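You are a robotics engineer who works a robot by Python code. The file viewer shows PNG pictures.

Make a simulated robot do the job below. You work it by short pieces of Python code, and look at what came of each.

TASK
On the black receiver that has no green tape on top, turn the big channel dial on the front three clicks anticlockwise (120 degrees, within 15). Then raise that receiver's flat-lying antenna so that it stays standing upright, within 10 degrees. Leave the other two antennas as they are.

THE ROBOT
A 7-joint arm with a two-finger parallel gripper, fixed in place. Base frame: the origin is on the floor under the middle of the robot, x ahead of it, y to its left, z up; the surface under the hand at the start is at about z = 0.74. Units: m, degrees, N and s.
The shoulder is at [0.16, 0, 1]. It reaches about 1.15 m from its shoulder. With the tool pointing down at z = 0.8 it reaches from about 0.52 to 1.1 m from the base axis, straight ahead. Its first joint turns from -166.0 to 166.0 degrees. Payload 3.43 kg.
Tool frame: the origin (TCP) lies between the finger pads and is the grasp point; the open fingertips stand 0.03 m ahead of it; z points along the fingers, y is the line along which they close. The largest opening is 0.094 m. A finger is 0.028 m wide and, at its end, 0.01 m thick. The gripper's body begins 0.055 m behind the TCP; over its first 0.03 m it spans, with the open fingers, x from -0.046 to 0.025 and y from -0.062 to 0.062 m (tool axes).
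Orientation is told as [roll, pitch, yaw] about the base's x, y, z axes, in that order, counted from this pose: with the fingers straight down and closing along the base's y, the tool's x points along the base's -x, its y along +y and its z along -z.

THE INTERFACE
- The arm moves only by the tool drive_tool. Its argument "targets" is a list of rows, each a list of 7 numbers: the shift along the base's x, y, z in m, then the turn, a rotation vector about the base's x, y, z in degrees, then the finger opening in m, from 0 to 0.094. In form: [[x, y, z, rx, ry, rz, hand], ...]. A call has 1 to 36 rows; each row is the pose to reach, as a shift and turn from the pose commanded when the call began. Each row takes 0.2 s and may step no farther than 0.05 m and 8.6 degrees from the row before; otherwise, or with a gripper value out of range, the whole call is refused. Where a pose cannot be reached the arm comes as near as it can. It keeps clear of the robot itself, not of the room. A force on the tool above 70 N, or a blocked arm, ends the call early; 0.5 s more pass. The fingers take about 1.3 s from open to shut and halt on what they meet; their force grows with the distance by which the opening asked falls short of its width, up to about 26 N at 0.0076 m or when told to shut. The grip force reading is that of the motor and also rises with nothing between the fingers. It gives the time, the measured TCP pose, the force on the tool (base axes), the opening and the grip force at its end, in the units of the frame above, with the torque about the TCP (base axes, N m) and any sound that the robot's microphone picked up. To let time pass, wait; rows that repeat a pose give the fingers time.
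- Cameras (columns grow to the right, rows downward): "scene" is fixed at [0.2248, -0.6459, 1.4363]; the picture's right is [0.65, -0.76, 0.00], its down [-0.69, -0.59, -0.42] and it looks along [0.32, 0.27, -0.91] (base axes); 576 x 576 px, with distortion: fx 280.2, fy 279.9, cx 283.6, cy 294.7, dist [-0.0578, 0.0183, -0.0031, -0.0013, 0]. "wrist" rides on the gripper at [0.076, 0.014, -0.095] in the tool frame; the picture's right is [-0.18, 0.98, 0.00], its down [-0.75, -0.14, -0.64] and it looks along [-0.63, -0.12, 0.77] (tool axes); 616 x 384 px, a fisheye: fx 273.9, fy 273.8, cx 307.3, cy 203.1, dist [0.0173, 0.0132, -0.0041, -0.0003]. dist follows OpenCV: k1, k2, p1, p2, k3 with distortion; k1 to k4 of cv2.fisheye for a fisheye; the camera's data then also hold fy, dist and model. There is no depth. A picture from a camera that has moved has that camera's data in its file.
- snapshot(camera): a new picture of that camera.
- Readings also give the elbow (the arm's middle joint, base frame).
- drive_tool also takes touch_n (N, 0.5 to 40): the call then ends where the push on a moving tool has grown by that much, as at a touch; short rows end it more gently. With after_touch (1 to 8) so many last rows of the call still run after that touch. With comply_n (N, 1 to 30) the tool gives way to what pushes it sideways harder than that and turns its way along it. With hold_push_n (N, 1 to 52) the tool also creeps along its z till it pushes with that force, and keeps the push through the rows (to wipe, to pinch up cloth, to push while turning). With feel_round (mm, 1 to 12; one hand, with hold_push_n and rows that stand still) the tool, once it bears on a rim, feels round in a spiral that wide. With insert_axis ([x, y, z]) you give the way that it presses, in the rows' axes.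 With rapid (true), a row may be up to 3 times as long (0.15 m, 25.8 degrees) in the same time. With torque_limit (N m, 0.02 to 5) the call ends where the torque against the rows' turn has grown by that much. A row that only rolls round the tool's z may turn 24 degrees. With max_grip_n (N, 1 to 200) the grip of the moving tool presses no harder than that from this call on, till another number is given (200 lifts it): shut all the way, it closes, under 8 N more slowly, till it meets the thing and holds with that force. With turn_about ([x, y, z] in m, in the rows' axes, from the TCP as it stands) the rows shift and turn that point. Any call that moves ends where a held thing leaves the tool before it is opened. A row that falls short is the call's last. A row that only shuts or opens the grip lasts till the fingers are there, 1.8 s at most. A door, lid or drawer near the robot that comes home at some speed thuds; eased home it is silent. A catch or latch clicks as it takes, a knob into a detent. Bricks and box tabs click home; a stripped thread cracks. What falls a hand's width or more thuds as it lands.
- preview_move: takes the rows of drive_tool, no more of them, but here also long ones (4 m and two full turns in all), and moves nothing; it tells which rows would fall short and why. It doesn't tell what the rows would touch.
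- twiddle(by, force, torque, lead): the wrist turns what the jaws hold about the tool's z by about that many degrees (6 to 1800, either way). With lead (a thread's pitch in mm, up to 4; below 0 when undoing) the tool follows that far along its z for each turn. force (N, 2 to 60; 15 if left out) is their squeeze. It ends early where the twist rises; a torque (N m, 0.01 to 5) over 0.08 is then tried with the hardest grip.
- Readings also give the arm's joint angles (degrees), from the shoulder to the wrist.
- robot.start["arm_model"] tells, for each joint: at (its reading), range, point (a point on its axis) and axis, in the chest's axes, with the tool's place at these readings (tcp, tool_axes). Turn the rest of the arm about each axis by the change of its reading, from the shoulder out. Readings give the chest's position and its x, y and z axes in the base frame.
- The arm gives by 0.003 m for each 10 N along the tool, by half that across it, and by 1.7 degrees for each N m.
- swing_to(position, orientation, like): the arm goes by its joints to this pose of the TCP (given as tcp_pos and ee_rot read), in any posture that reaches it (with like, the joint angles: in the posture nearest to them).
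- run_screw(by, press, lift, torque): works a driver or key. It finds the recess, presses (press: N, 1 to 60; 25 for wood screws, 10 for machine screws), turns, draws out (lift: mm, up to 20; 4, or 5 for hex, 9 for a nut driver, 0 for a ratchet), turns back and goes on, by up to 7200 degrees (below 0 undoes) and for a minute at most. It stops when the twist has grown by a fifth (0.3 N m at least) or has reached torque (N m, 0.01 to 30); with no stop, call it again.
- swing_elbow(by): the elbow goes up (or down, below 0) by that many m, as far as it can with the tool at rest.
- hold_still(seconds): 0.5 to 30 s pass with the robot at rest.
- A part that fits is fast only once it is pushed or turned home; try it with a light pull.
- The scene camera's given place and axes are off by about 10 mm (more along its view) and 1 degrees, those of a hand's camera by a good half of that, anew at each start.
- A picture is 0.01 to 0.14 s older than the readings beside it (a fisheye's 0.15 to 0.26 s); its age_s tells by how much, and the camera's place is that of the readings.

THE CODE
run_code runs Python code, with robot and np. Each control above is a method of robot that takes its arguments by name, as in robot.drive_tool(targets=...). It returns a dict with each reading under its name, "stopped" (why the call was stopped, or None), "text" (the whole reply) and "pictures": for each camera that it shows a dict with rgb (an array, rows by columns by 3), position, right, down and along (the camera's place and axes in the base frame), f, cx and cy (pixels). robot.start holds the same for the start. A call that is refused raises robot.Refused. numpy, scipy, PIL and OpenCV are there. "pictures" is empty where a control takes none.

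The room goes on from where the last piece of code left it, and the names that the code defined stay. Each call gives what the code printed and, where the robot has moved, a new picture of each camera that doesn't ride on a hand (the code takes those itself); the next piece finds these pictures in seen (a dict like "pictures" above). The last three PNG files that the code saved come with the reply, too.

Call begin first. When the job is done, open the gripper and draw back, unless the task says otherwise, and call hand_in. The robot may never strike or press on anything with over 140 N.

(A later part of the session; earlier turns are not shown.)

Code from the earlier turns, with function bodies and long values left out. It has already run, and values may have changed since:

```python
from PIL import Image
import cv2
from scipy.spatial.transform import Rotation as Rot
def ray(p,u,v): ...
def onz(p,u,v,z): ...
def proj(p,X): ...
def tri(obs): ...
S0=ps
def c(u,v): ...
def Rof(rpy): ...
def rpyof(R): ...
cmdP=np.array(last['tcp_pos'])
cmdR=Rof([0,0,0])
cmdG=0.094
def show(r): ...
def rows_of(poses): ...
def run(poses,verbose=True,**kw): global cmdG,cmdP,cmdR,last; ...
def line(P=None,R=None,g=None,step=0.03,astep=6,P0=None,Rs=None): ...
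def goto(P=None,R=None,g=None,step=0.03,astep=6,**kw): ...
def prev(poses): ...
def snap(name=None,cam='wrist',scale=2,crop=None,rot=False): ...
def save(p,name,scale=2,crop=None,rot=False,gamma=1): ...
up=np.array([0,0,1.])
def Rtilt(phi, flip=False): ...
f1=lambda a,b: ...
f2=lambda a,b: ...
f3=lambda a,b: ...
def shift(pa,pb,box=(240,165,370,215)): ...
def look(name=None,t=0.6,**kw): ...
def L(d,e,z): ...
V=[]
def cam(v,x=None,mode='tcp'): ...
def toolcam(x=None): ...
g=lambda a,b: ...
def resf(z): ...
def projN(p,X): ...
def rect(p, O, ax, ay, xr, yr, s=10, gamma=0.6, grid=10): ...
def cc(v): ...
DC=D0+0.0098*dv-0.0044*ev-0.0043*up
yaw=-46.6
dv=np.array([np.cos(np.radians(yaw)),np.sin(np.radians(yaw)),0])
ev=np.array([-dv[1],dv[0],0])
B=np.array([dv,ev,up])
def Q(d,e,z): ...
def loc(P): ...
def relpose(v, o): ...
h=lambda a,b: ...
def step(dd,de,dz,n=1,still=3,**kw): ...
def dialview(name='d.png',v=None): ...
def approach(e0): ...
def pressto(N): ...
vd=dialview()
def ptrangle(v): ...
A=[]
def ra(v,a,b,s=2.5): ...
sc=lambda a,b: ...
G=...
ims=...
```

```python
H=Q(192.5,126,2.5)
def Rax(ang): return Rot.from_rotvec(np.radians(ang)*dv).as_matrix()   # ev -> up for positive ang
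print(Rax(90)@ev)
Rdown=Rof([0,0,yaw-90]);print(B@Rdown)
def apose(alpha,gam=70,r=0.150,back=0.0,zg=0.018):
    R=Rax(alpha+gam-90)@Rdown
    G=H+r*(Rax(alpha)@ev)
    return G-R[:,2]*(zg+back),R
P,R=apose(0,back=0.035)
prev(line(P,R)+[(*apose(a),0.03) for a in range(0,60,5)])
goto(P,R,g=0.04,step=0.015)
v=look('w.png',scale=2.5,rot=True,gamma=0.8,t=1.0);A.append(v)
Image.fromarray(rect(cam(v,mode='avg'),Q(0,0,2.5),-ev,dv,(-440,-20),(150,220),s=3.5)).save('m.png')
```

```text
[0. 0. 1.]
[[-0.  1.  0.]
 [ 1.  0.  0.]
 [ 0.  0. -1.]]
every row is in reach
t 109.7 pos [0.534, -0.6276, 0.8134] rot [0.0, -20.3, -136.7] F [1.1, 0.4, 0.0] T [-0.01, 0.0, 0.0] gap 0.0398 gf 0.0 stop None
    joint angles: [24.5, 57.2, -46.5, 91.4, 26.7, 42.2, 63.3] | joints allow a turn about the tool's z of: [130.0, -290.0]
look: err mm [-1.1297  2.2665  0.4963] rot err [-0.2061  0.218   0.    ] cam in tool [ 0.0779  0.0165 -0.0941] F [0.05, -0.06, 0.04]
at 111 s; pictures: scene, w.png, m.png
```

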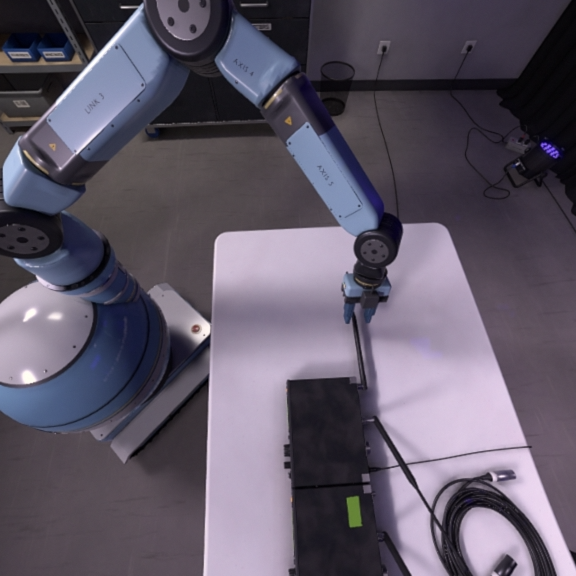

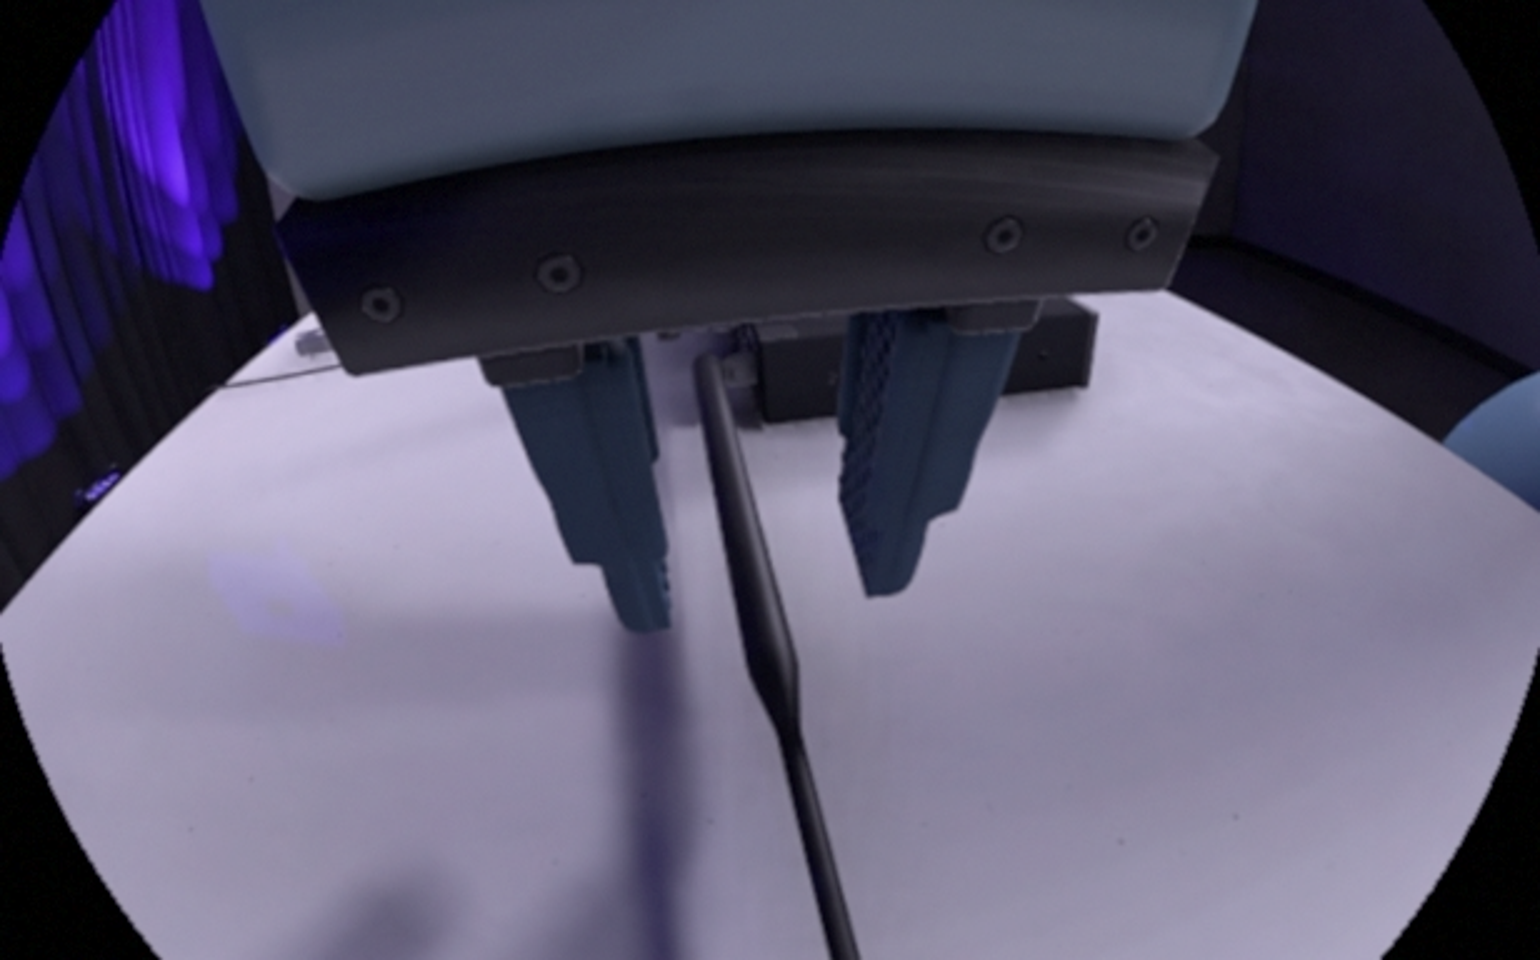

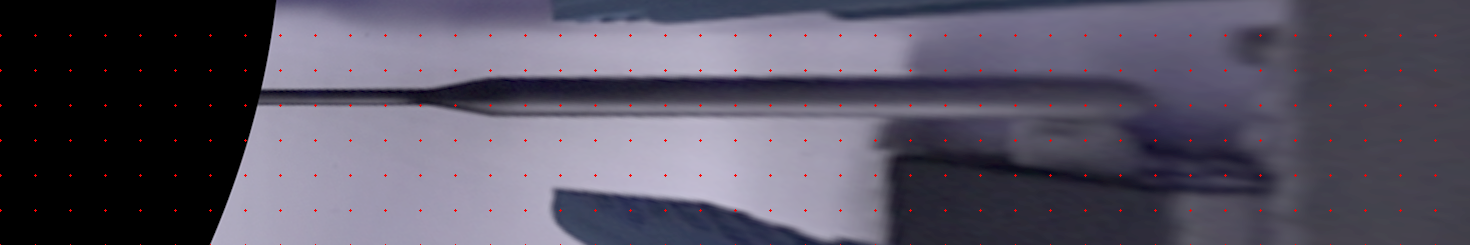

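```python
P,R=apose(0)
r=goto(P+0.0005*dv,R,g=0.03,step=0.004,touch_n=4)
v=look('w.png',scale=2.5,rot=True,gamma=0.8,t=0.8)
q=cam(v,mode='avg')
Image.fromarray(rect(q,Q(0,0,2.5),-ev,dv,(-440,-20),(150,220),s=3.5)).save('m.png')
print(loc(v['tcp']),loc(cmdP))
```

```text
t 112.9 pos [0.5259, -0.6392, 0.7799] rot [0.0, -20.3, -136.6] F [0.7, -0.4, 0.5] T [0.01, 0.01, 0.01] gap 0.0296 gf 0.0 stop None
    joint angles: [26.5, 59.6, -44.8, 90.7, 27.8, 39.9, 62.5] | joints allow a turn about the tool's z of: [130.0, -300.0]
look: err mm [ 0.809   0.3699 -0.3145] rot err [-0.2061  0.218   0.    ] cam in tool [ 0.0778  0.0144 -0.0958] F [0.21, 0.24, 0.01]
[193.809  282.5262  19.1   ] [193.     282.1564  19.4145]
at 114 s; pictures: scene, w.png, m.png
```

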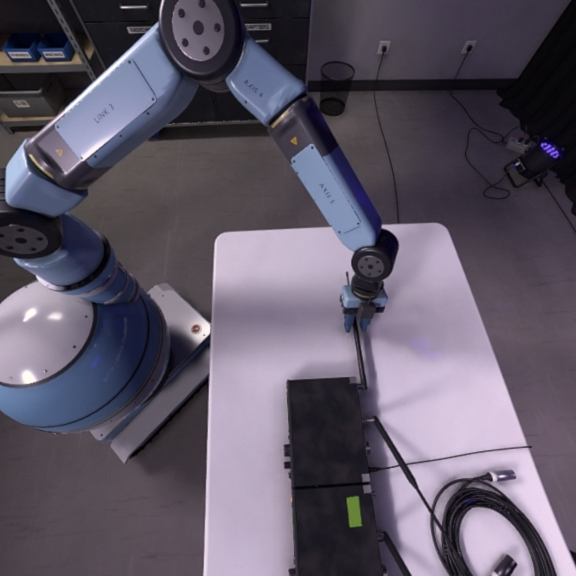

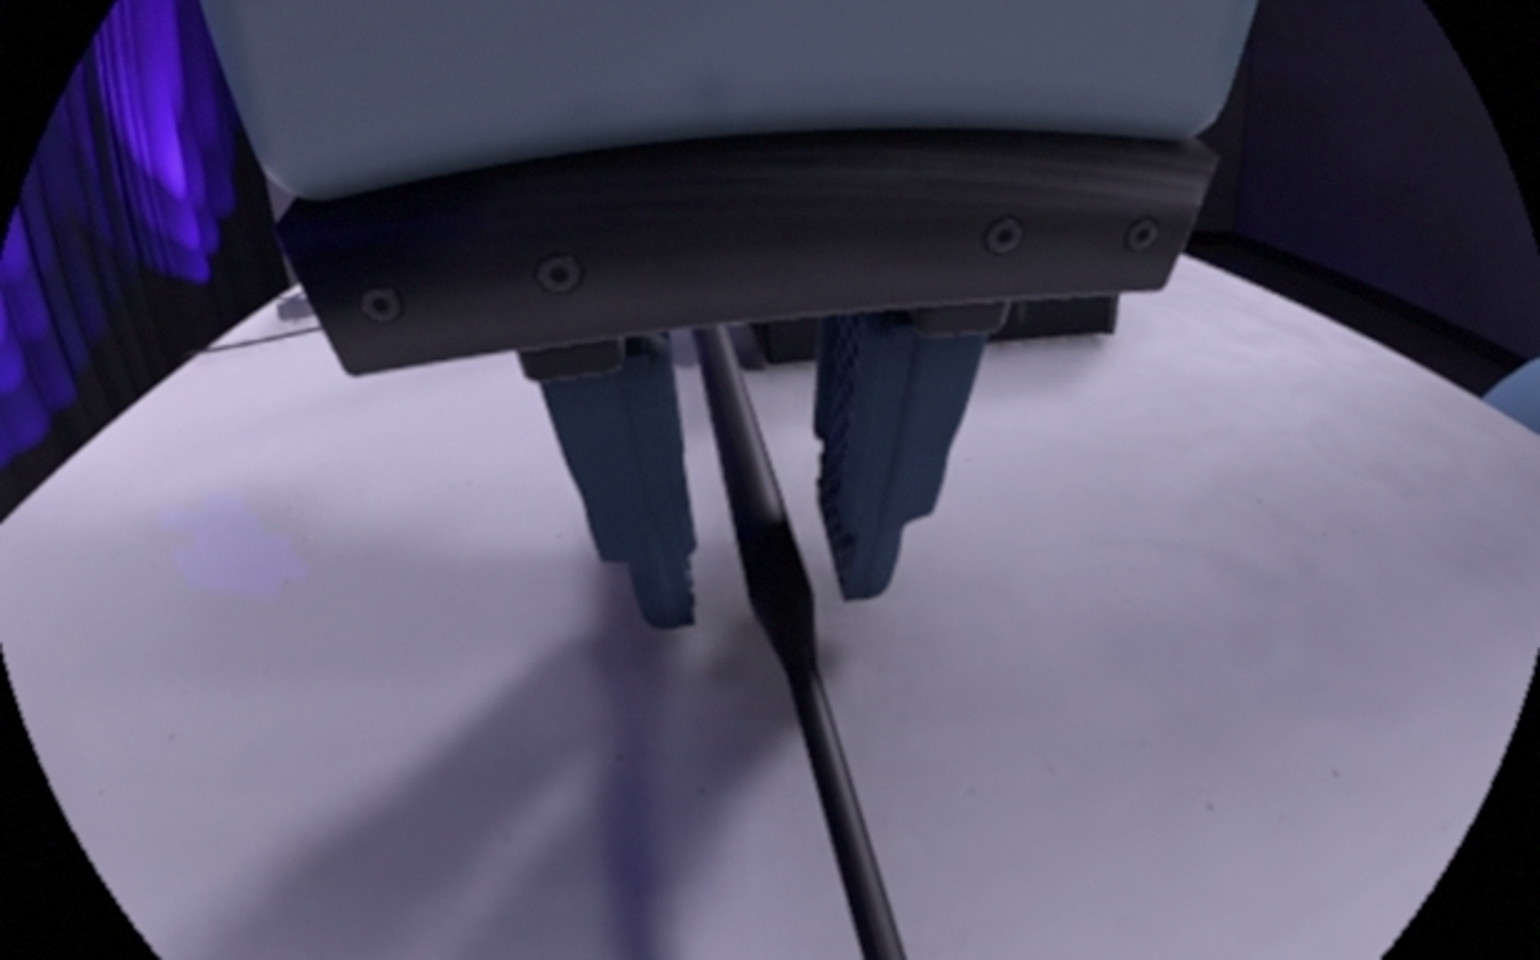

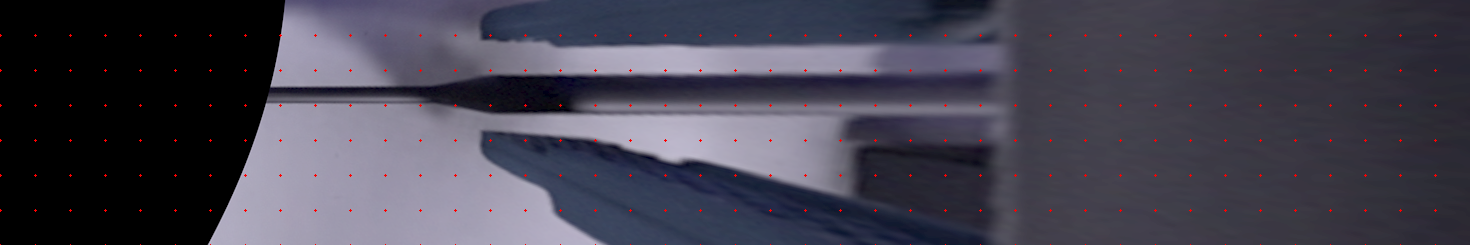

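```python
r=run([(cmdP,cmdR,0.0)]*4,max_grip_n=6)
r=robot.hold_still(seconds=1.0);show(r);print(B@np.array(r['mean force']))
v=look('w.png',scale=2.5,rot=True,gamma=0.8,t=0.5)
```

```text
t 116.1 pos [0.5256, -0.639, 0.7794] rot [-0.2, -20.2, -136.5] F [-2.4, 0.9, -0.3] T [-0.01, -0.03, 0.02] gap 0.0124 gf 7.9 stop None
    mean force: [-0.72, 0.2, -0.15] | joint angles: [26.4, 59.7, -44.9, 90.7, 27.7, 39.9, 62.6] | joints allow a turn about the tool's z of: [130.0, -300.0]
t 117.1 pos [0.5256, -0.639, 0.7794] rot [-0.2, -20.2, -136.5] F [-1.5, 0.4, 0.5] T [-0.02, 0.02, -0.03] gap 0.0124 gf 7.9 stop None
    mean force: [-2.15, 0.75, 0.13] | joint angles: [26.4, 59.7, -44.9, 90.7, 27.7, 40.0, 62.6]
[-2.0222 -1.0468  0.13  ]
look: err mm [ 0.7443  0.1559 -0.7145] rot err [-0.0012  0.2744  0.0313] cam in tool [ 0.0768  0.0147 -0.0951] F [-2.11, 0.59, -0.02]
at 118 s; pictures: scene, w.png
```

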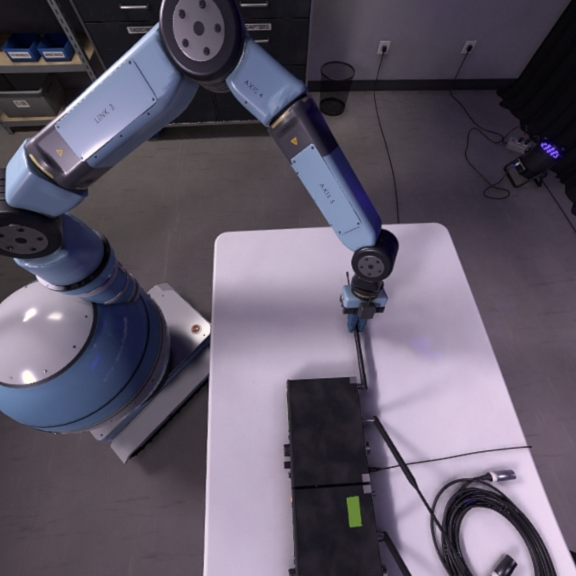

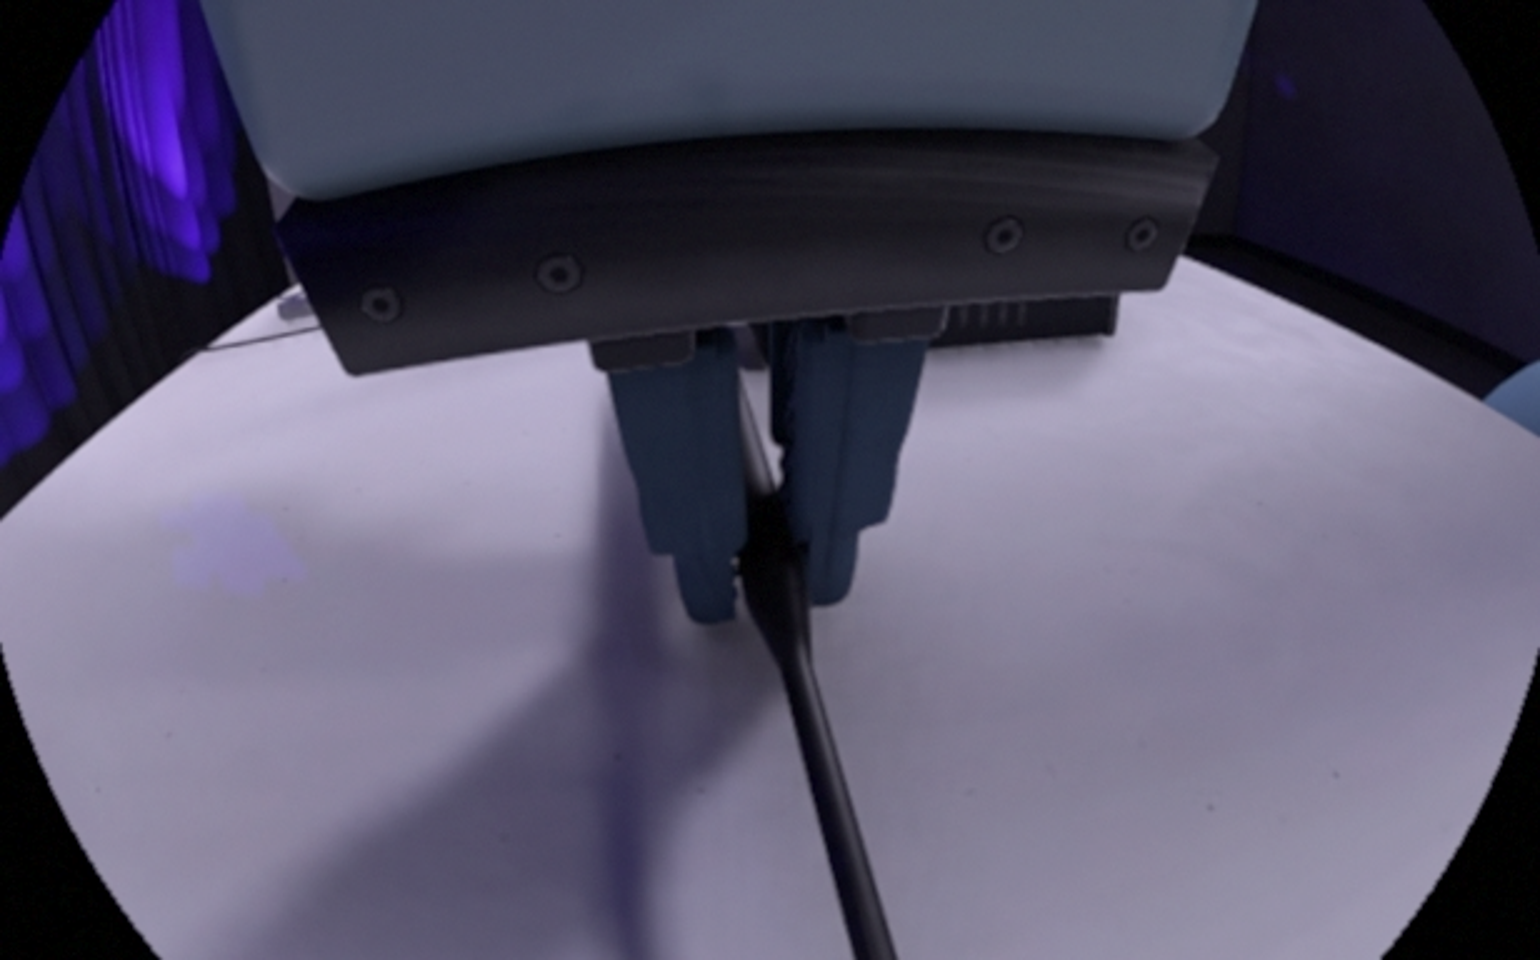

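```python
offd=0.0;rr=0.150;alpha=0.0;gam=70
def arc(a1,gam1=None,n=2):
    global alpha,offd,rr,gam
    gam1=gam if gam1 is None else gam1
    ps=[]
    for i in range(1,n+1):
        P,R=apose(alpha+(a1-alpha)*i/n,gam+(gam1-gam)*i/n,rr);ps.append((P+offd*dv,R,cmdG))
    r=run(ps+[ps[-1]]*3,verbose=False)
    alpha=a1;gam=gam1
    Fm=np.array(r.get('mean force',r['wrist_force']));a=Rax(alpha)@ev;n_=Rax(alpha)@up
    ex=[l for l in r['text'].split('\n') if not l.startswith(('time_s','tcp_pos','ee_rot','wrist_','finger_','chest','elbow','joint','mean force'))]
    print('alpha',alpha,'F rad %.1f tan %.1f ax %.1f'%(Fm@a,Fm@n_,Fm@dv),'Tax %.2f'%(np.array(r['wrist_torque'])@dv),'gap',r['finger_gap'],'r %.1f d %.1f'%(rr*1e3,offd*1e3),'err',np.round(loc(r['tcp_pos'])-loc(cmdP),1),r['joint angles'],ex)
    rr+=np.clip(0.00015*(Fm@a),-.001,.001);offd+=np.clip(0.00015*(Fm@dv),-.001,.001)
    return r,Fm
for a in [0,2,4,6,9,12]:
    r,Fm=arc(a)
    if r['stopped'] or np.linalg.norm(Fm)>12: break
v12=look('w.png',scale=2.5,rot=True,gamma=0.8,t=0.5)
```

```text
alpha 0 F rad -1.3 tan 0.1 ax -1.7 Tax 0.01 gap 0.0124 r 150.0 d 0.0 err [ 1.2  0.2 -0.7] [26.4, 59.7, -44.9, 90.6, 27.7, 40.0, 62.6] []
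alpha 2 F rad 1.5 tan -0.1 ax 1.1 Tax 0.01 gap 0.0124 r 149.8 d -0.3 err [ 0.8  1.4 -0.8] [27.9, 58.4, -43.5, 90.6, 28.3, 40.7, 61.0] []
alpha 4 F rad 2.9 tan -0.9 ax 2.3 Tax 0.11 gap 0.0124 r 150.0 d -0.1 err [ 1.5  1.1 -1.2] [29.1, 57.3, -42.4, 90.5, 29.0, 41.5, 59.9] []
alpha 6 F rad -1.0 tan 0.1 ax -1.5 Tax 0.01 gap 0.0124 r 150.5 d 0.3 err [ 0.2  0.3 -1.2] [30.3, 56.4, -41.4, 90.3, 29.5, 42.3, 58.8] []
alpha 9 F rad 0.8 tan -0.5 ax -1.9 Tax 0.01 gap 0.0124 r 150.3 d 0.0 err [-0.1  0.1 -0.7] [32.5, 55.0, -39.7, 89.7, 30.4, 44.5, 56.9] []
alpha 12 F rad 0.6 tan -1.0 ax 1.8 Tax 0.06 gap 0.0124 r 150.4 d -0.3 err [ 1.5 -0.1 -2.4] [34.3, 53.8, -38.2, 89.3, 31.3, 46.0, 55.2] []
look: err mm [ 1.4754 -0.0589 -2.4015] rot err [-0.3501  0.0813  0.2284] cam in tool [ 0.077   0.0145 -0.0959] F [2.16, -0.94, -1.12]
at 125 s; pictures: scene, w.png
```

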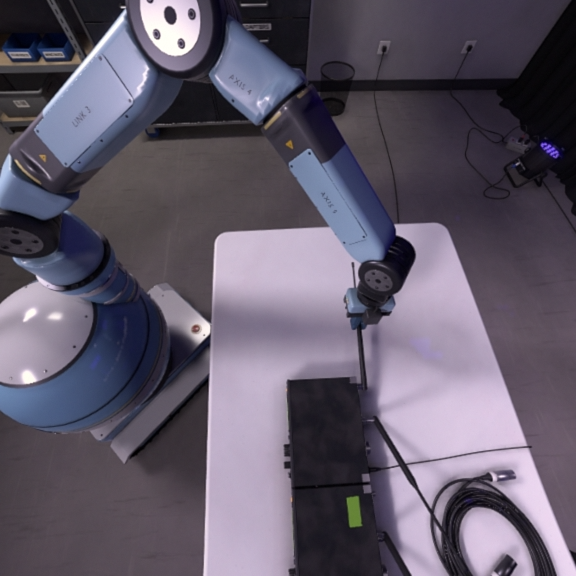

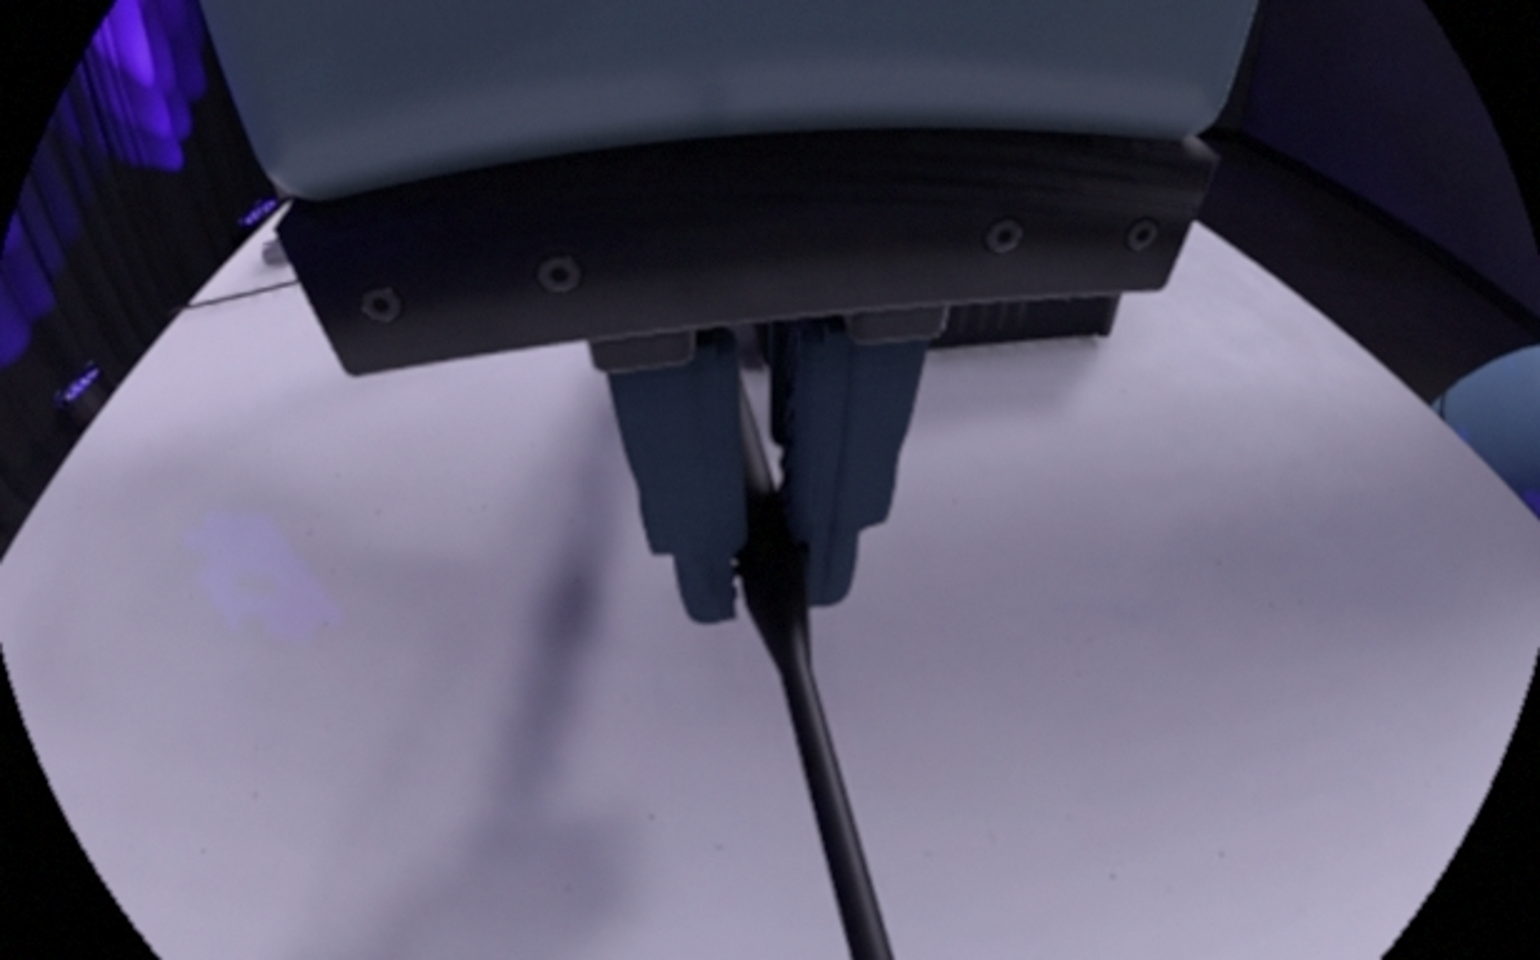

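```python
r=run([(cmdP,cmdR,0.024)]*3)
r=robot.hold_still(seconds=3.0);show(r)
v=look('w.png',scale=2.5,rot=True,gamma=0.8,t=0.5)
```

```text
t 125.7 pos [0.5212, -0.6419, 0.8107] rot [0.1, -8.1, -136.7] F [-0.4, 0.1, 0.6] T [-0.03, 0.01, -0.01] gap 0.0244 gf 0.1 stop None
    mean force: [0.53, -0.53, -0.16] | joint angles: [34.4, 53.7, -38.2, 89.4, 31.4, 46.1, 55.3] | joints allow a turn about the tool's z of: [140.0, -290.0]
t 128.7 pos [0.5213, -0.6419, 0.8107] rot [0.1, -8.1, -136.7] F [-0.7, -1.0, -0.1] T [-0.03, -0.02, -0.04] gap 0.0244 gf 0.1 stop None
    mean force: [0.05, 0.06, -0.1] | joint angles: [34.4, 53.8, -38.2, 89.4, 31.4, 46.1, 55.3]
look: err mm [ 0.6524  1.545  -1.6015] rot err [-0.1406  0.0047 -0.086 ] cam in tool [ 0.0752  0.0147 -0.0957] F [0.03, 0.23, -0.18]
at 129 s; pictures: scene, w.png
```

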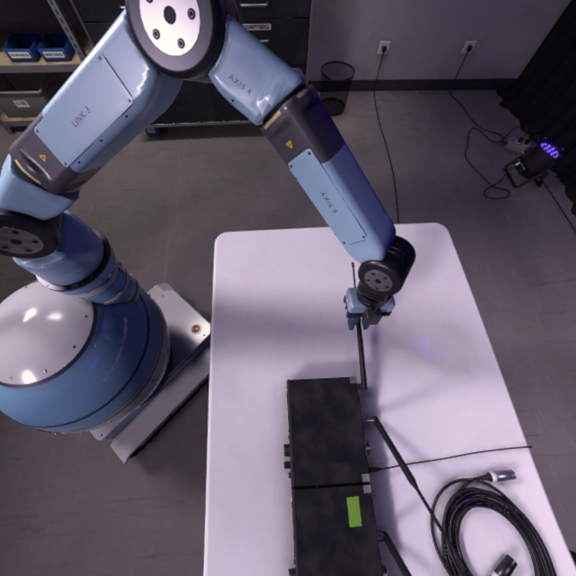

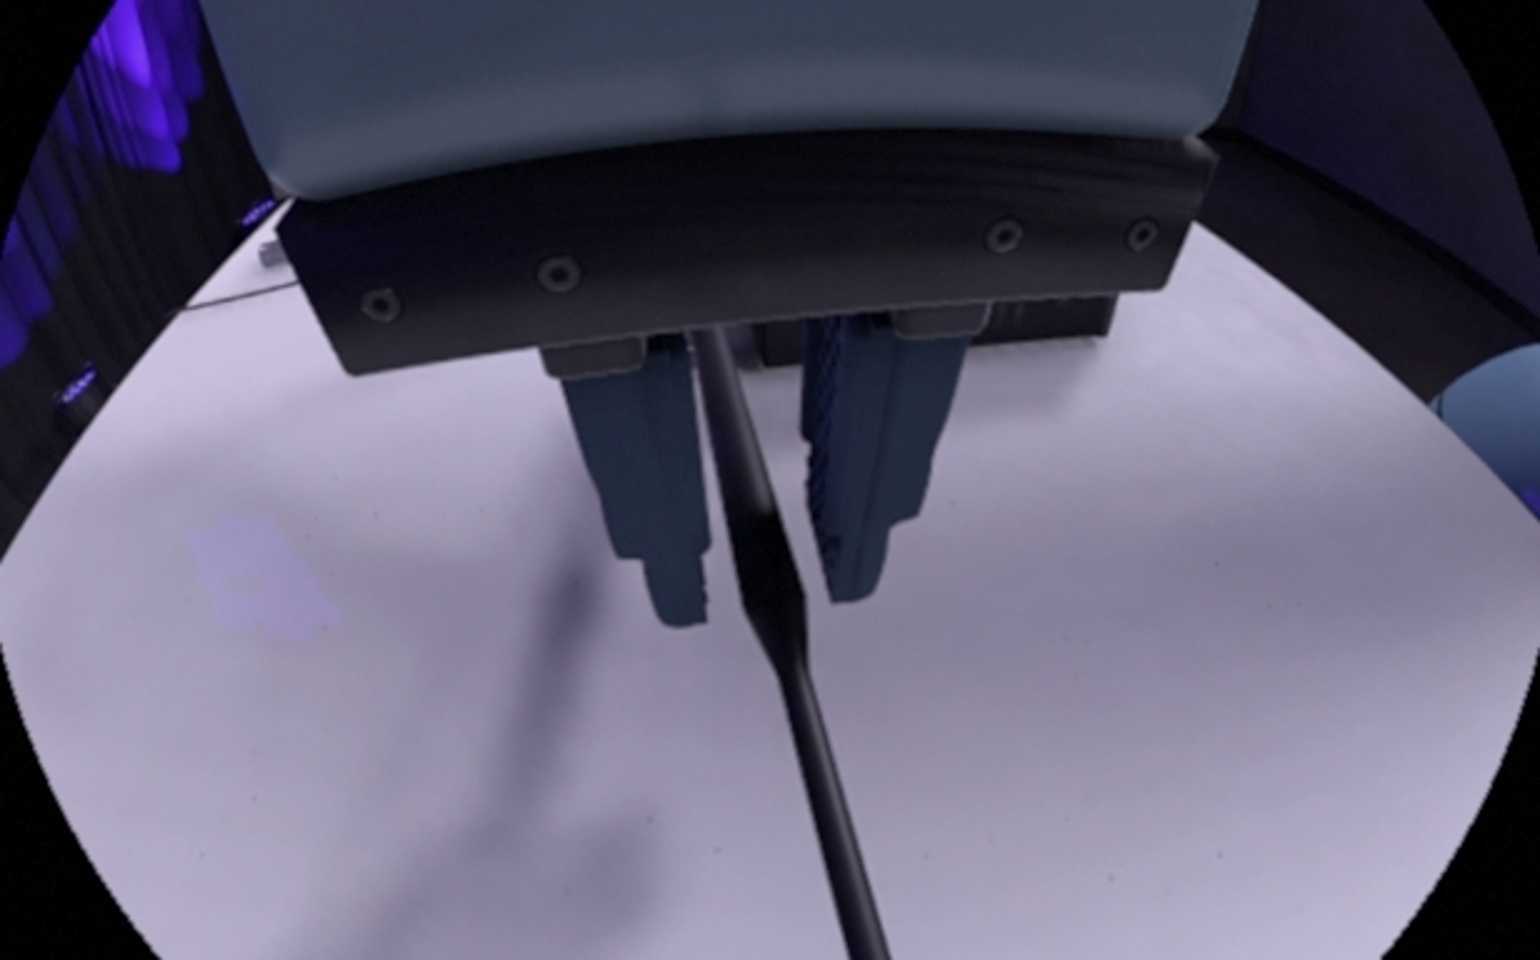

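```python
psi=0
def apose(alpha,gam=70,r=0.150,back=0.0,zg=0.018,ps=None):
    ps=psi if ps is None else ps
    Rp=Rot.from_rotvec(-np.radians(ps)*ev*np.sign(np.cross(ev,up)@dv)).as_matrix()
    R=Rax(alpha)@Rp@Rax(gam-90)@Rdown
    G=H+r*(Rax(alpha)@ev)
    return G-R[:,2]*(zg+back),R
print('body dir',B@(-apose(0,ps=50)[1][:,2]),B@(-apose(90,ps=50)[1][:,2]))
ant2=np.array([Q(205,52-s*np.sin(np.radians(33)),2+s*np.cos(np.radians(33))) for s in range(0,310,5)])
def clear(P,R,pts):
    X=(pts-P)@R
    def box(lo,hi): return np.linalg.norm(np.maximum(0,np.maximum(np.array(lo)-X,X-np.array(hi))),axis=1).min()
    return np.round(1000*np.array([box([-.05,-.07,-.26],[.05,.07,-.055]),np.linalg.norm(X-[.076,.014,-.095],axis=1).min()-.03]))
for a in [12,40,60,80,90]:
    P,R=apose(a,ps=50)
    own=np.array([H+s/1000*(Rax(a)@ev) for s in range(0,305,5)])
    print(a,clear(P,R,ant2),clear(P,R,own),'wrist',loc(P-0.205*R[:,2]))
prev([(*apose(12,ps=p_),0.03) for p_ in range(5,55,5)]+[(*apose(a,ps=50),0.03) for a in list(range(15,91,5))])
```

```text
body dir [-0.7198  0.342   0.604 ] [-0.7198 -0.604   0.342 ]
12 [218. 312.] [52. 51.] wrist [ 31.9743 319.3208 181.2979]
40 [179. 290.] [52. 51.] wrist [ 31.9743 212.7516 251.1278]
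60 [131. 244.] [52. 51.] wrist [ 31.9743 122.4842 265.8045]
80 [ 78. 175.] [52. 51.] wrist [ 31.9743  32.6407 248.7228]
90 [ 53. 135.] [52. 51.] wrist [ 31.9743  -8.6971 228.7705]
every row is in reach
at 129 s; pictures: scene
```

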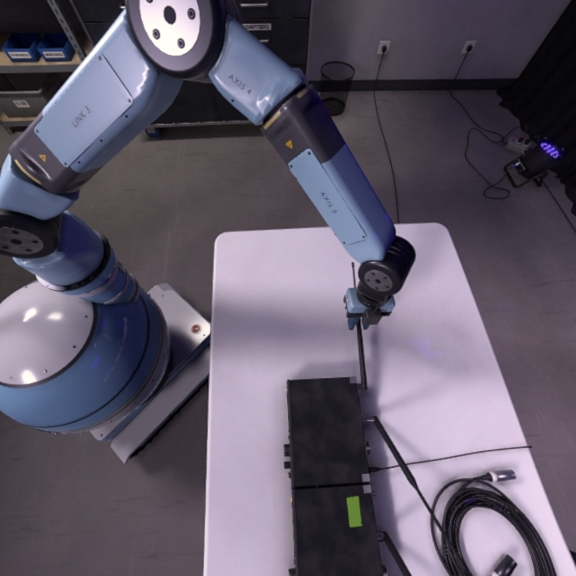

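```python
print(clear(*apose(48),ant2))
r=run([(cmdP,cmdR,0.0)]*4,max_grip_n=6)
r=robot.hold_still(seconds=0.8);show(r)
for a in range(12,49,4):
    r,Fm=arc(a,n=3)
    if r['stopped'] or np.linalg.norm(Fm)>12: break
v=look('w.png',scale=2.5,rot=True,gamma=0.8,t=0.5)
```

```text
[164. 263.]
t 131.2 pos [0.521, -0.6444, 0.8112] rot [0.1, -8.2, -136.6] F [1.1, -3.0, 0.0] T [-0.05, -0.01, -0.01] gap 0.0123 gf 7.2 stop None
    mean force: [0.29, -1.15, 0.05] | joint angles: [34.3, 53.8, -38.3, 89.3, 31.3, 46.1, 55.3] | joints allow a turn about the tool's z of: [140.0, -290.0]
t 132.0 pos [0.521, -0.6443, 0.8112] rot [0.1, -8.2, -136.6] F [0.7, -2.2, 0.1] T [-0.05, -0.02, 0.0] gap 0.0123 gf 7.2 stop None
    mean force: [0.85, -2.34, -0.01] | joint angles: [34.3, 53.8, -38.3, 89.3, 31.3, 46.1, 55.3]
alpha 12 F rad -1.2 tan 0.1 ax 2.5 Tax -0.02 gap 0.0123 r 150.5 d 0.0 err [ 1.9 -0.4 -1.1] [34.3, 53.8, -38.3, 89.3, 31.3, 46.1, 55.3] []
alpha 16 F rad -3.0 tan -0.3 ax -1.4 Tax -0.06 gap 0.0123 r 150.3 d 0.4 err [-0.6  0.8 -0.3] [37.0, 52.5, -36.3, 88.5, 32.6, 48.8, 53.3] []
alpha 20 F rad -1.1 tan -0.9 ax -2.1 Tax 0.06 gap 0.0123 r 149.9 d 0.2 err [-0.4  0.9  0.3] [39.9, 51.3, -34.2, 87.5, 34.0, 51.9, 51.0] []
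alpha 24 F rad -0.5 tan -0.7 ax -1.5 Tax 0.05 gap 0.0123 r 149.7 d -0.1 err [-0.1  1.8 -1.9] [42.5, 50.6, -32.5, 86.4, 35.4, 54.8, 49.2] []
alpha 28 F rad 1.4 tan -0.2 ax -2.0 Tax 0.06 gap 0.0123 r 149.7 d -0.4 err [ 0.6  0.2 -1.5] [45.2, 50.0, -30.7, 85.2, 37.0, 57.9, 47.6] []
alpha 32 F rad 2.3 tan -0.5 ax -1.0 Tax 0.15 gap 0.0123 r 149.9 d -0.6 err [1.3 1.8 0.1] [47.9, 49.8, -29.1, 83.7, 38.1, 61.6, 45.9] []
alpha 36 F rad 0.3 tan 0.5 ax -0.9 Tax 0.03 gap 0.0123 r 150.2 d -0.8 err [ 0.1  0.7 -1.3] [50.5, 49.7, -27.5, 82.3, 39.7, 64.8, 44.6] []
alpha 40 F rad -0.4 tan -0.3 ax 0.9 Tax 0.02 gap 0.0123 r 150.3 d -0.9 err [0.1 0.9 0.3] [53.2, 49.9, -26.1, 80.6, 41.0, 68.6, 43.4] []
alpha 44 F rad 2.0 tan -0.6 ax -0.7 Tax 0.12 gap 0.0123 r 150.2 d -0.8 err [ 0.2  1.6 -0.8] [55.7, 50.4, -24.6, 78.7, 42.4, 72.4, 42.6] []
alpha 48 F rad -0.8 tan -0.0 ax -0.3 Tax 0.09 gap 0.0123 r 150.5 d -0.9 err [ 0.8 -0.3 -0.3] [58.3, 51.0, -23.2, 76.7, 43.7, 76.1, 41.7] []
look: err mm [ 0.6959 -0.2245 -0.4496] rot err [-0.1921 -0.1823  0.0592] cam in tool [ 0.0782  0.0144 -0.0956] F [-1.4, 0.05, -0.8]
at 146 s; pictures: scene, w.png
```

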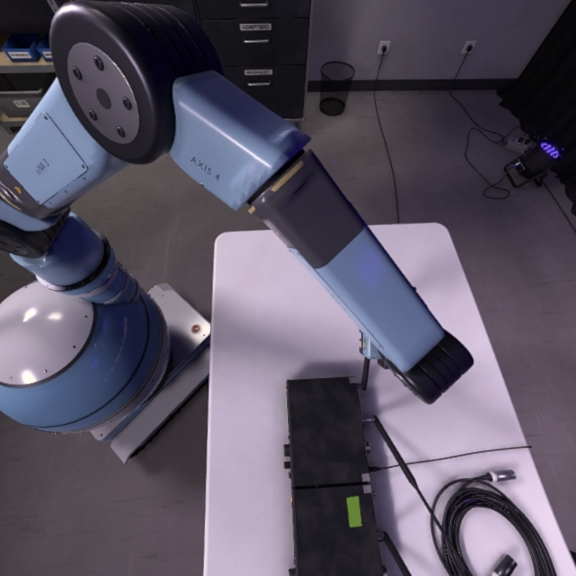

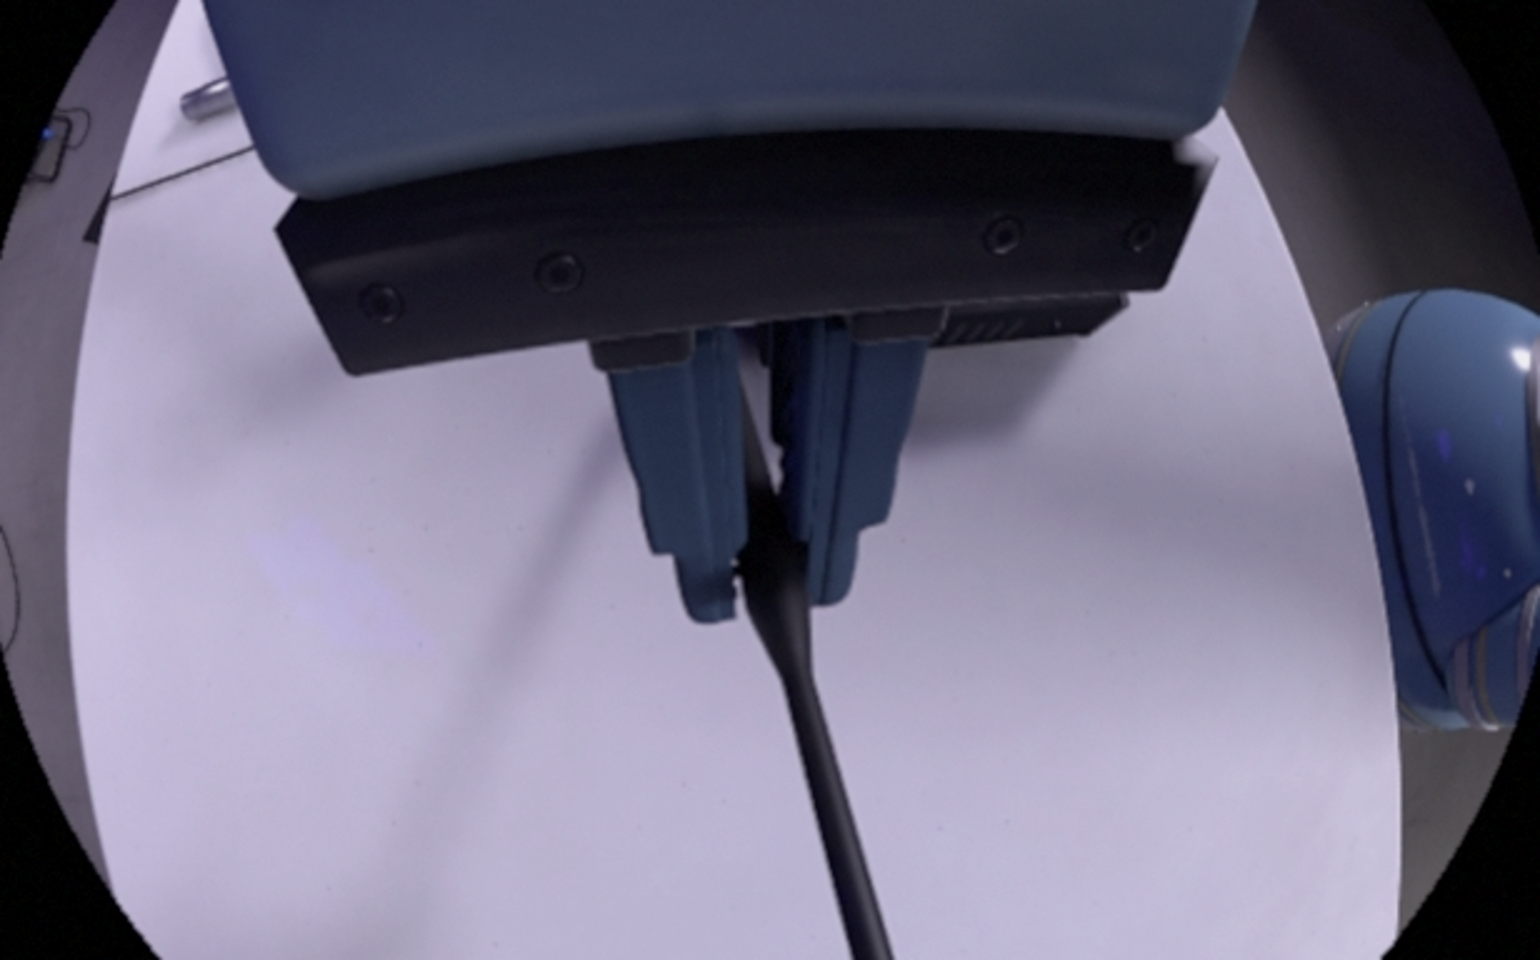

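```python
def forearm(r,a):
    E=np.array(r['elbow']);R=Rof(r['ee_rot']);W=np.array(r['tcp_pos'])-0.205*R[:,2]
    own=np.array([H+s/1000*(Rax(a)@ev) for s in range(0,305,5)])
    seg=np.array([W+(E-W)*t for t in np.linspace(0,1,50)])
    dd=lambda pts:round(1000*np.linalg.norm(seg[:,None]-pts[None],axis=2).min())
    return dd(own),dd(ant2),dd(S0['position'][None]),r['elbow']
print(forearm(r,alpha))
r=run([(cmdP,cmdR,0.04)]*4,verbose=False)
for p0,p1 in [(0,25),(25,50)]:
    ps=[]
    for p_ in np.linspace(p0,p1,9)[1:]:
        P,R=apose(alpha,gam,rr,ps=p_);ps.append((P+offd*dv,R,0.04))
    r=run(ps);print(forearm(r,alpha))
psi=50
v=look('w.png',scale=2.5,rot=True,gamma=0.8,t=1.0)
im=(255*(v['rgb']/255.)**0.7).astype(np.uint8);im=cv2.resize(im,None,fx=2.5,fy=2.5,interpolation=cv2.INTER_CUBIC)
q=cam(v,mode='avg')
for s in range(0,305,10):
    u=(proj(q,H+s/1000*(Rax(alpha)@ev))+.5)*2.5;cv2.circle(im,(int(u[0]),int(u[1])),2,(255,0,0),-1)
Image.fromarray(im).rotate(180).save('w.png')
```

```text
(209, 227, 312, [0.3601, -0.3578, 1.2834])
t 149.2 pos [0.4751, -0.6753, 0.8893] rot [19.0, 29.3, -146.3] F [-0.8, -0.9, -0.2] T [-0.01, 0.01, 0.06] gap 0.0402 gf 0.1 stop None
    joint angles: [59.4, 43.1, -20.6, 94.2, 63.8, 53.8, 33.4] | joints allow a turn about the tool's z of: [140.0, -290.0]
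(208, 255, 305, [0.3367, -0.3271, 1.3326])
t 151.3 pos [0.473, -0.6691, 0.8856] rot [37.7, 33.1, -155.3] F [-0.6, -0.6, -0.6] T [-0.01, 0.02, -0.01] gap 0.0402 gf 0.0 stop None
    joint angles: [63.5, 38.4, -12.7, 108.7, 102.1, 38.0, 5.9] | joints allow a turn about the tool's z of: [170.0, -180.0]
(208, 302, 319, [0.3053, -0.3099, 1.3649])
look: err mm [ 0.1587  1.2815 -1.9195] rot err [ 0.1247  0.3347 -0.1313] cam in tool [ 0.0786  0.0147 -0.0951] F [0.09, 0.01, 0.17]
at 152 s; pictures: scene, w.png
```

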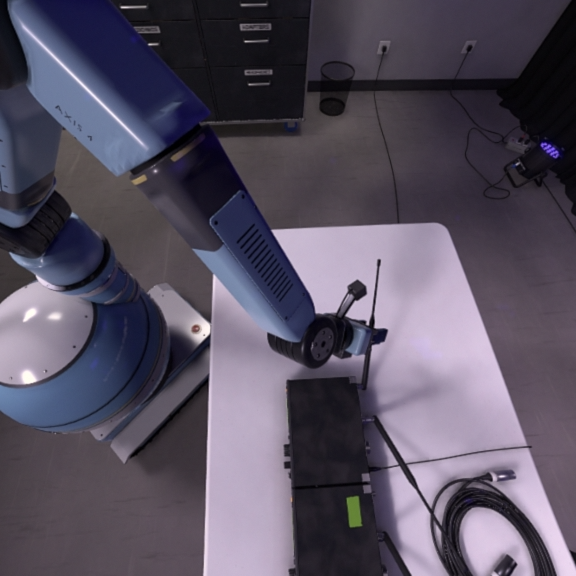

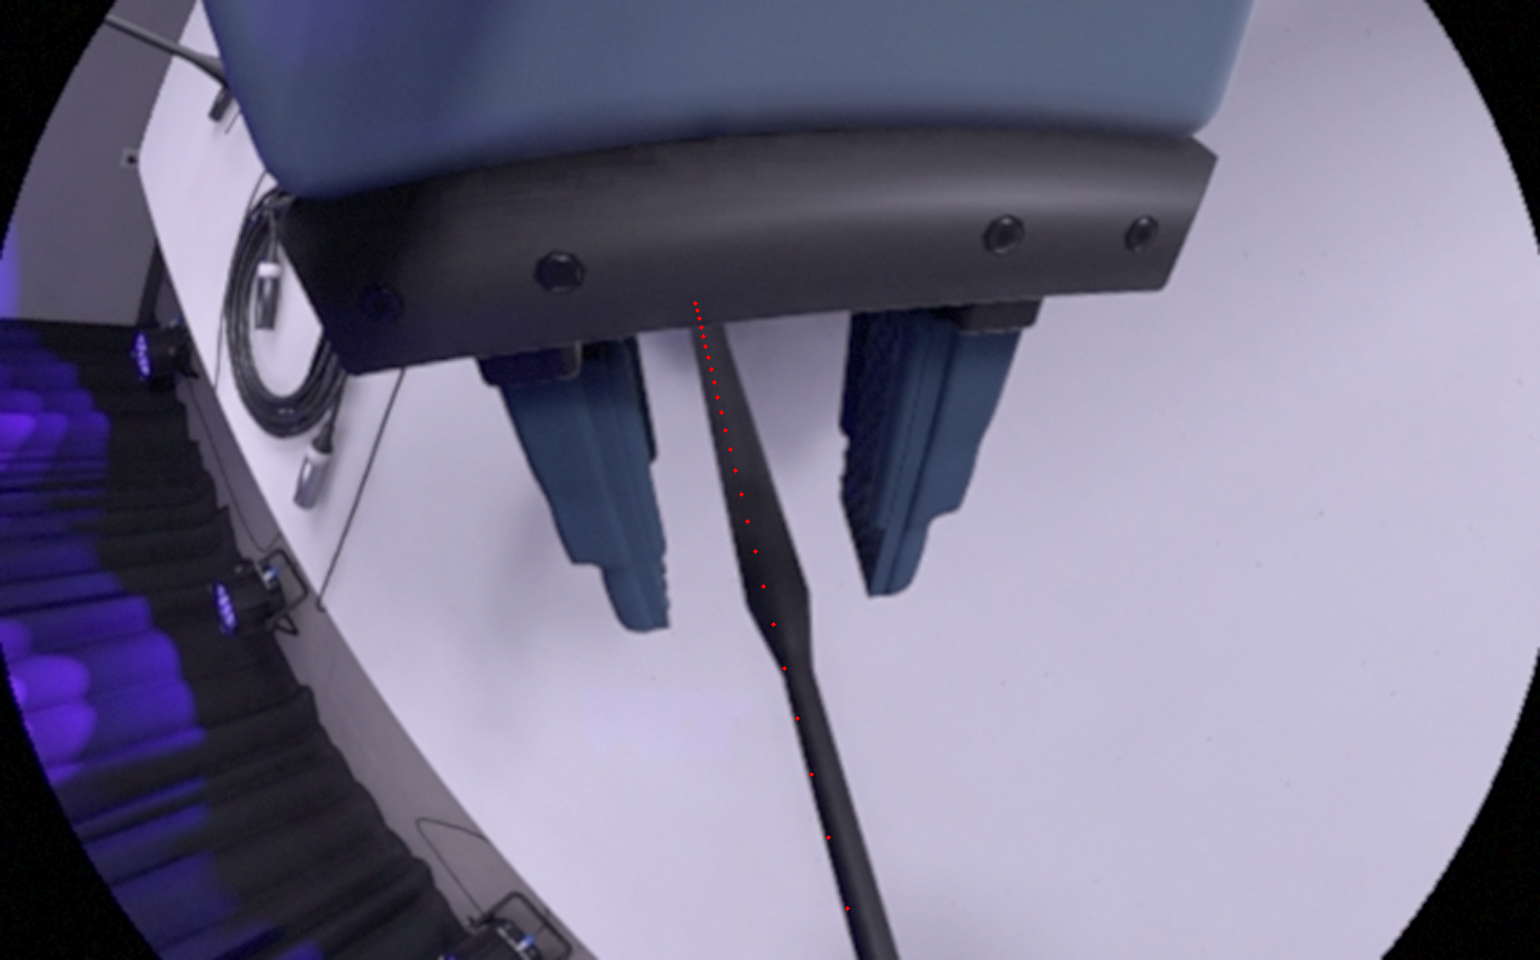

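```python
r=run([(cmdP,cmdR,0.0)]*4,max_grip_n=6)
r=robot.hold_still(seconds=1.5);show(r)
for a in [48,52,56,60,64,68,72,76,80,83,86,88,90]:
    r,Fm=arc(a,n=3)
    if r['stopped'] or np.linalg.norm(Fm)>10 or Fm@(Rax(alpha)@up)<-5: break
print(forearm(r,alpha))
v=look('w.png',scale=2.5,rot=True,gamma=0.8,t=0.5)
```

```text
t 155.2 pos [0.4733, -0.6685, 0.8852] rot [38.1, 33.4, -155.0] F [-0.5, 1.4, -0.1] T [-0.04, 0.01, 0.08] gap 0.0126 gf 4.0 stop None
    mean force: [-0.02, 0.27, 0.27] | joint angles: [63.5, 38.4, -12.6, 108.8, 102.5, 38.3, 5.3] | joints allow a turn about the tool's z of: [170.0, -180.0]
t 156.7 pos [0.4733, -0.6686, 0.8852] rot [38.1, 33.4, -155.0] F [0.4, 1.5, 1.0] T [-0.06, -0.01, 0.06] gap 0.0126 gf 3.8 stop None
    mean force: [0.14, 1.17, 0.7] | joint angles: [63.5, 38.4, -12.6, 108.8, 102.5, 38.3, 5.3]
alpha 48 F rad 1.1 tan 0.1 ax -0.7 Tax -0.05 gap 0.0126 r 150.4 d -1.0 err [ 0.7  1.3 -1.6] [63.5, 38.4, -12.6, 108.8, 102.5, 38.3, 5.3] []
alpha 52 F rad -1.4 tan -0.8 ax -0.5 Tax 0.02 gap 0.0126 r 150.6 d -1.1 err [ 0.6  1.1 -1.1] [65.4, 38.7, -12.3, 107.3, 98.5, 41.4, 10.8] []
alpha 56 F rad 2.6 tan 0.4 ax 0.2 Tax 0.03 gap 0.0126 r 150.4 d -1.1 err [ 0.7  1.1 -0.2] [67.2, 39.2, -11.9, 106.0, 96.1, 45.0, 14.8] []
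alpha 60 F rad 1.0 tan -0.6 ax -0.1 Tax 0.09 gap 0.0126 r 150.8 d -1.1 err [ 0.4  1.1 -1.2] [68.9, 39.8, -11.7, 104.5, 94.0, 48.4, 19.0] []
alpha 64 F rad 0.9 tan -0.2 ax -0.8 Tax 0.05 gap 0.0126 r 150.9 d -1.1 err [-0.1 -0.  -2. ] [70.6, 40.7, -11.5, 102.6, 91.7, 52.1, 23.3] []
alpha 68 F rad -1.2 tan 0.2 ax 2.1 Tax 0.02 gap 0.0126 r 151.0 d -1.2 err [-0.3  1.2 -1.8] [72.3, 41.5, -11.1, 101.2, 90.8, 55.4, 26.4] []
alpha 72 F rad -0.4 tan -1.0 ax -0.4 Tax 0.05 gap 0.0126 r 150.9 d -0.9 err [ 0.3 -0.3  0.4] [74.0, 42.7, -10.7, 99.2, 89.5, 59.0, 30.1] []
alpha 76 F rad -1.6 tan -0.3 ax -1.1 Tax 0.01 gap 0.0126 r 150.8 d -1.0 err [ 1.4  0.  -0.8] [75.6, 43.8, -10.2, 97.5, 88.8, 62.3, 33.1] []
alpha 80 F rad 0.2 tan -0.8 ax -0.7 Tax 0.06 gap 0.0126 r 150.5 d -1.1 err [ 0.3  0.9 -0.2] [77.3, 45.2, -9.6, 95.6, 88.3, 65.7, 36.0] []
alpha 83 F rad -0.5 tan -0.6 ax 2.7 Tax -0.00 gap 0.0126 r 150.6 d -1.3 err [ 1.   0.6 -1.3] [78.3, 46.0, -9.3, 94.4, 88.1, 67.6, 38.3] []
alpha 86 F rad -0.3 tan -0.1 ax -0.3 Tax 0.00 gap 0.0126 r 150.5 d -0.8 err [ 1.  -0.5 -0.2] [79.7, 47.2, -8.8, 92.8, 88.0, 70.2, 40.6] []
alpha 88 F rad -0.7 tan -0.2 ax -0.8 Tax 0.02 gap 0.0126 r 150.5 d -0.9 err [-0.1 -1.1 -0.1] [80.4, 48.0, -8.5, 91.7, 87.8, 71.7, 42.1] []
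alpha 90 F rad -1.2 tan -0.8 ax -0.4 Tax 0.07 gap 0.0126 r 150.4 d -1.0 err [-0.2 -1.3 -0.5] [81.2, 48.7, -8.2, 90.7, 87.7, 73.1, 43.6] []
(211, 188, 272, [0.215, -0.3986, 1.2963])
look: err mm [-0.1716 -1.3192 -0.5113] rot err [ 0.0575  0.1946 -0.1061] cam in tool [ 0.0772  0.0131 -0.0929] F [-0.21, 0.71, -1.26]
at 174 s; pictures: scene, w.png
```

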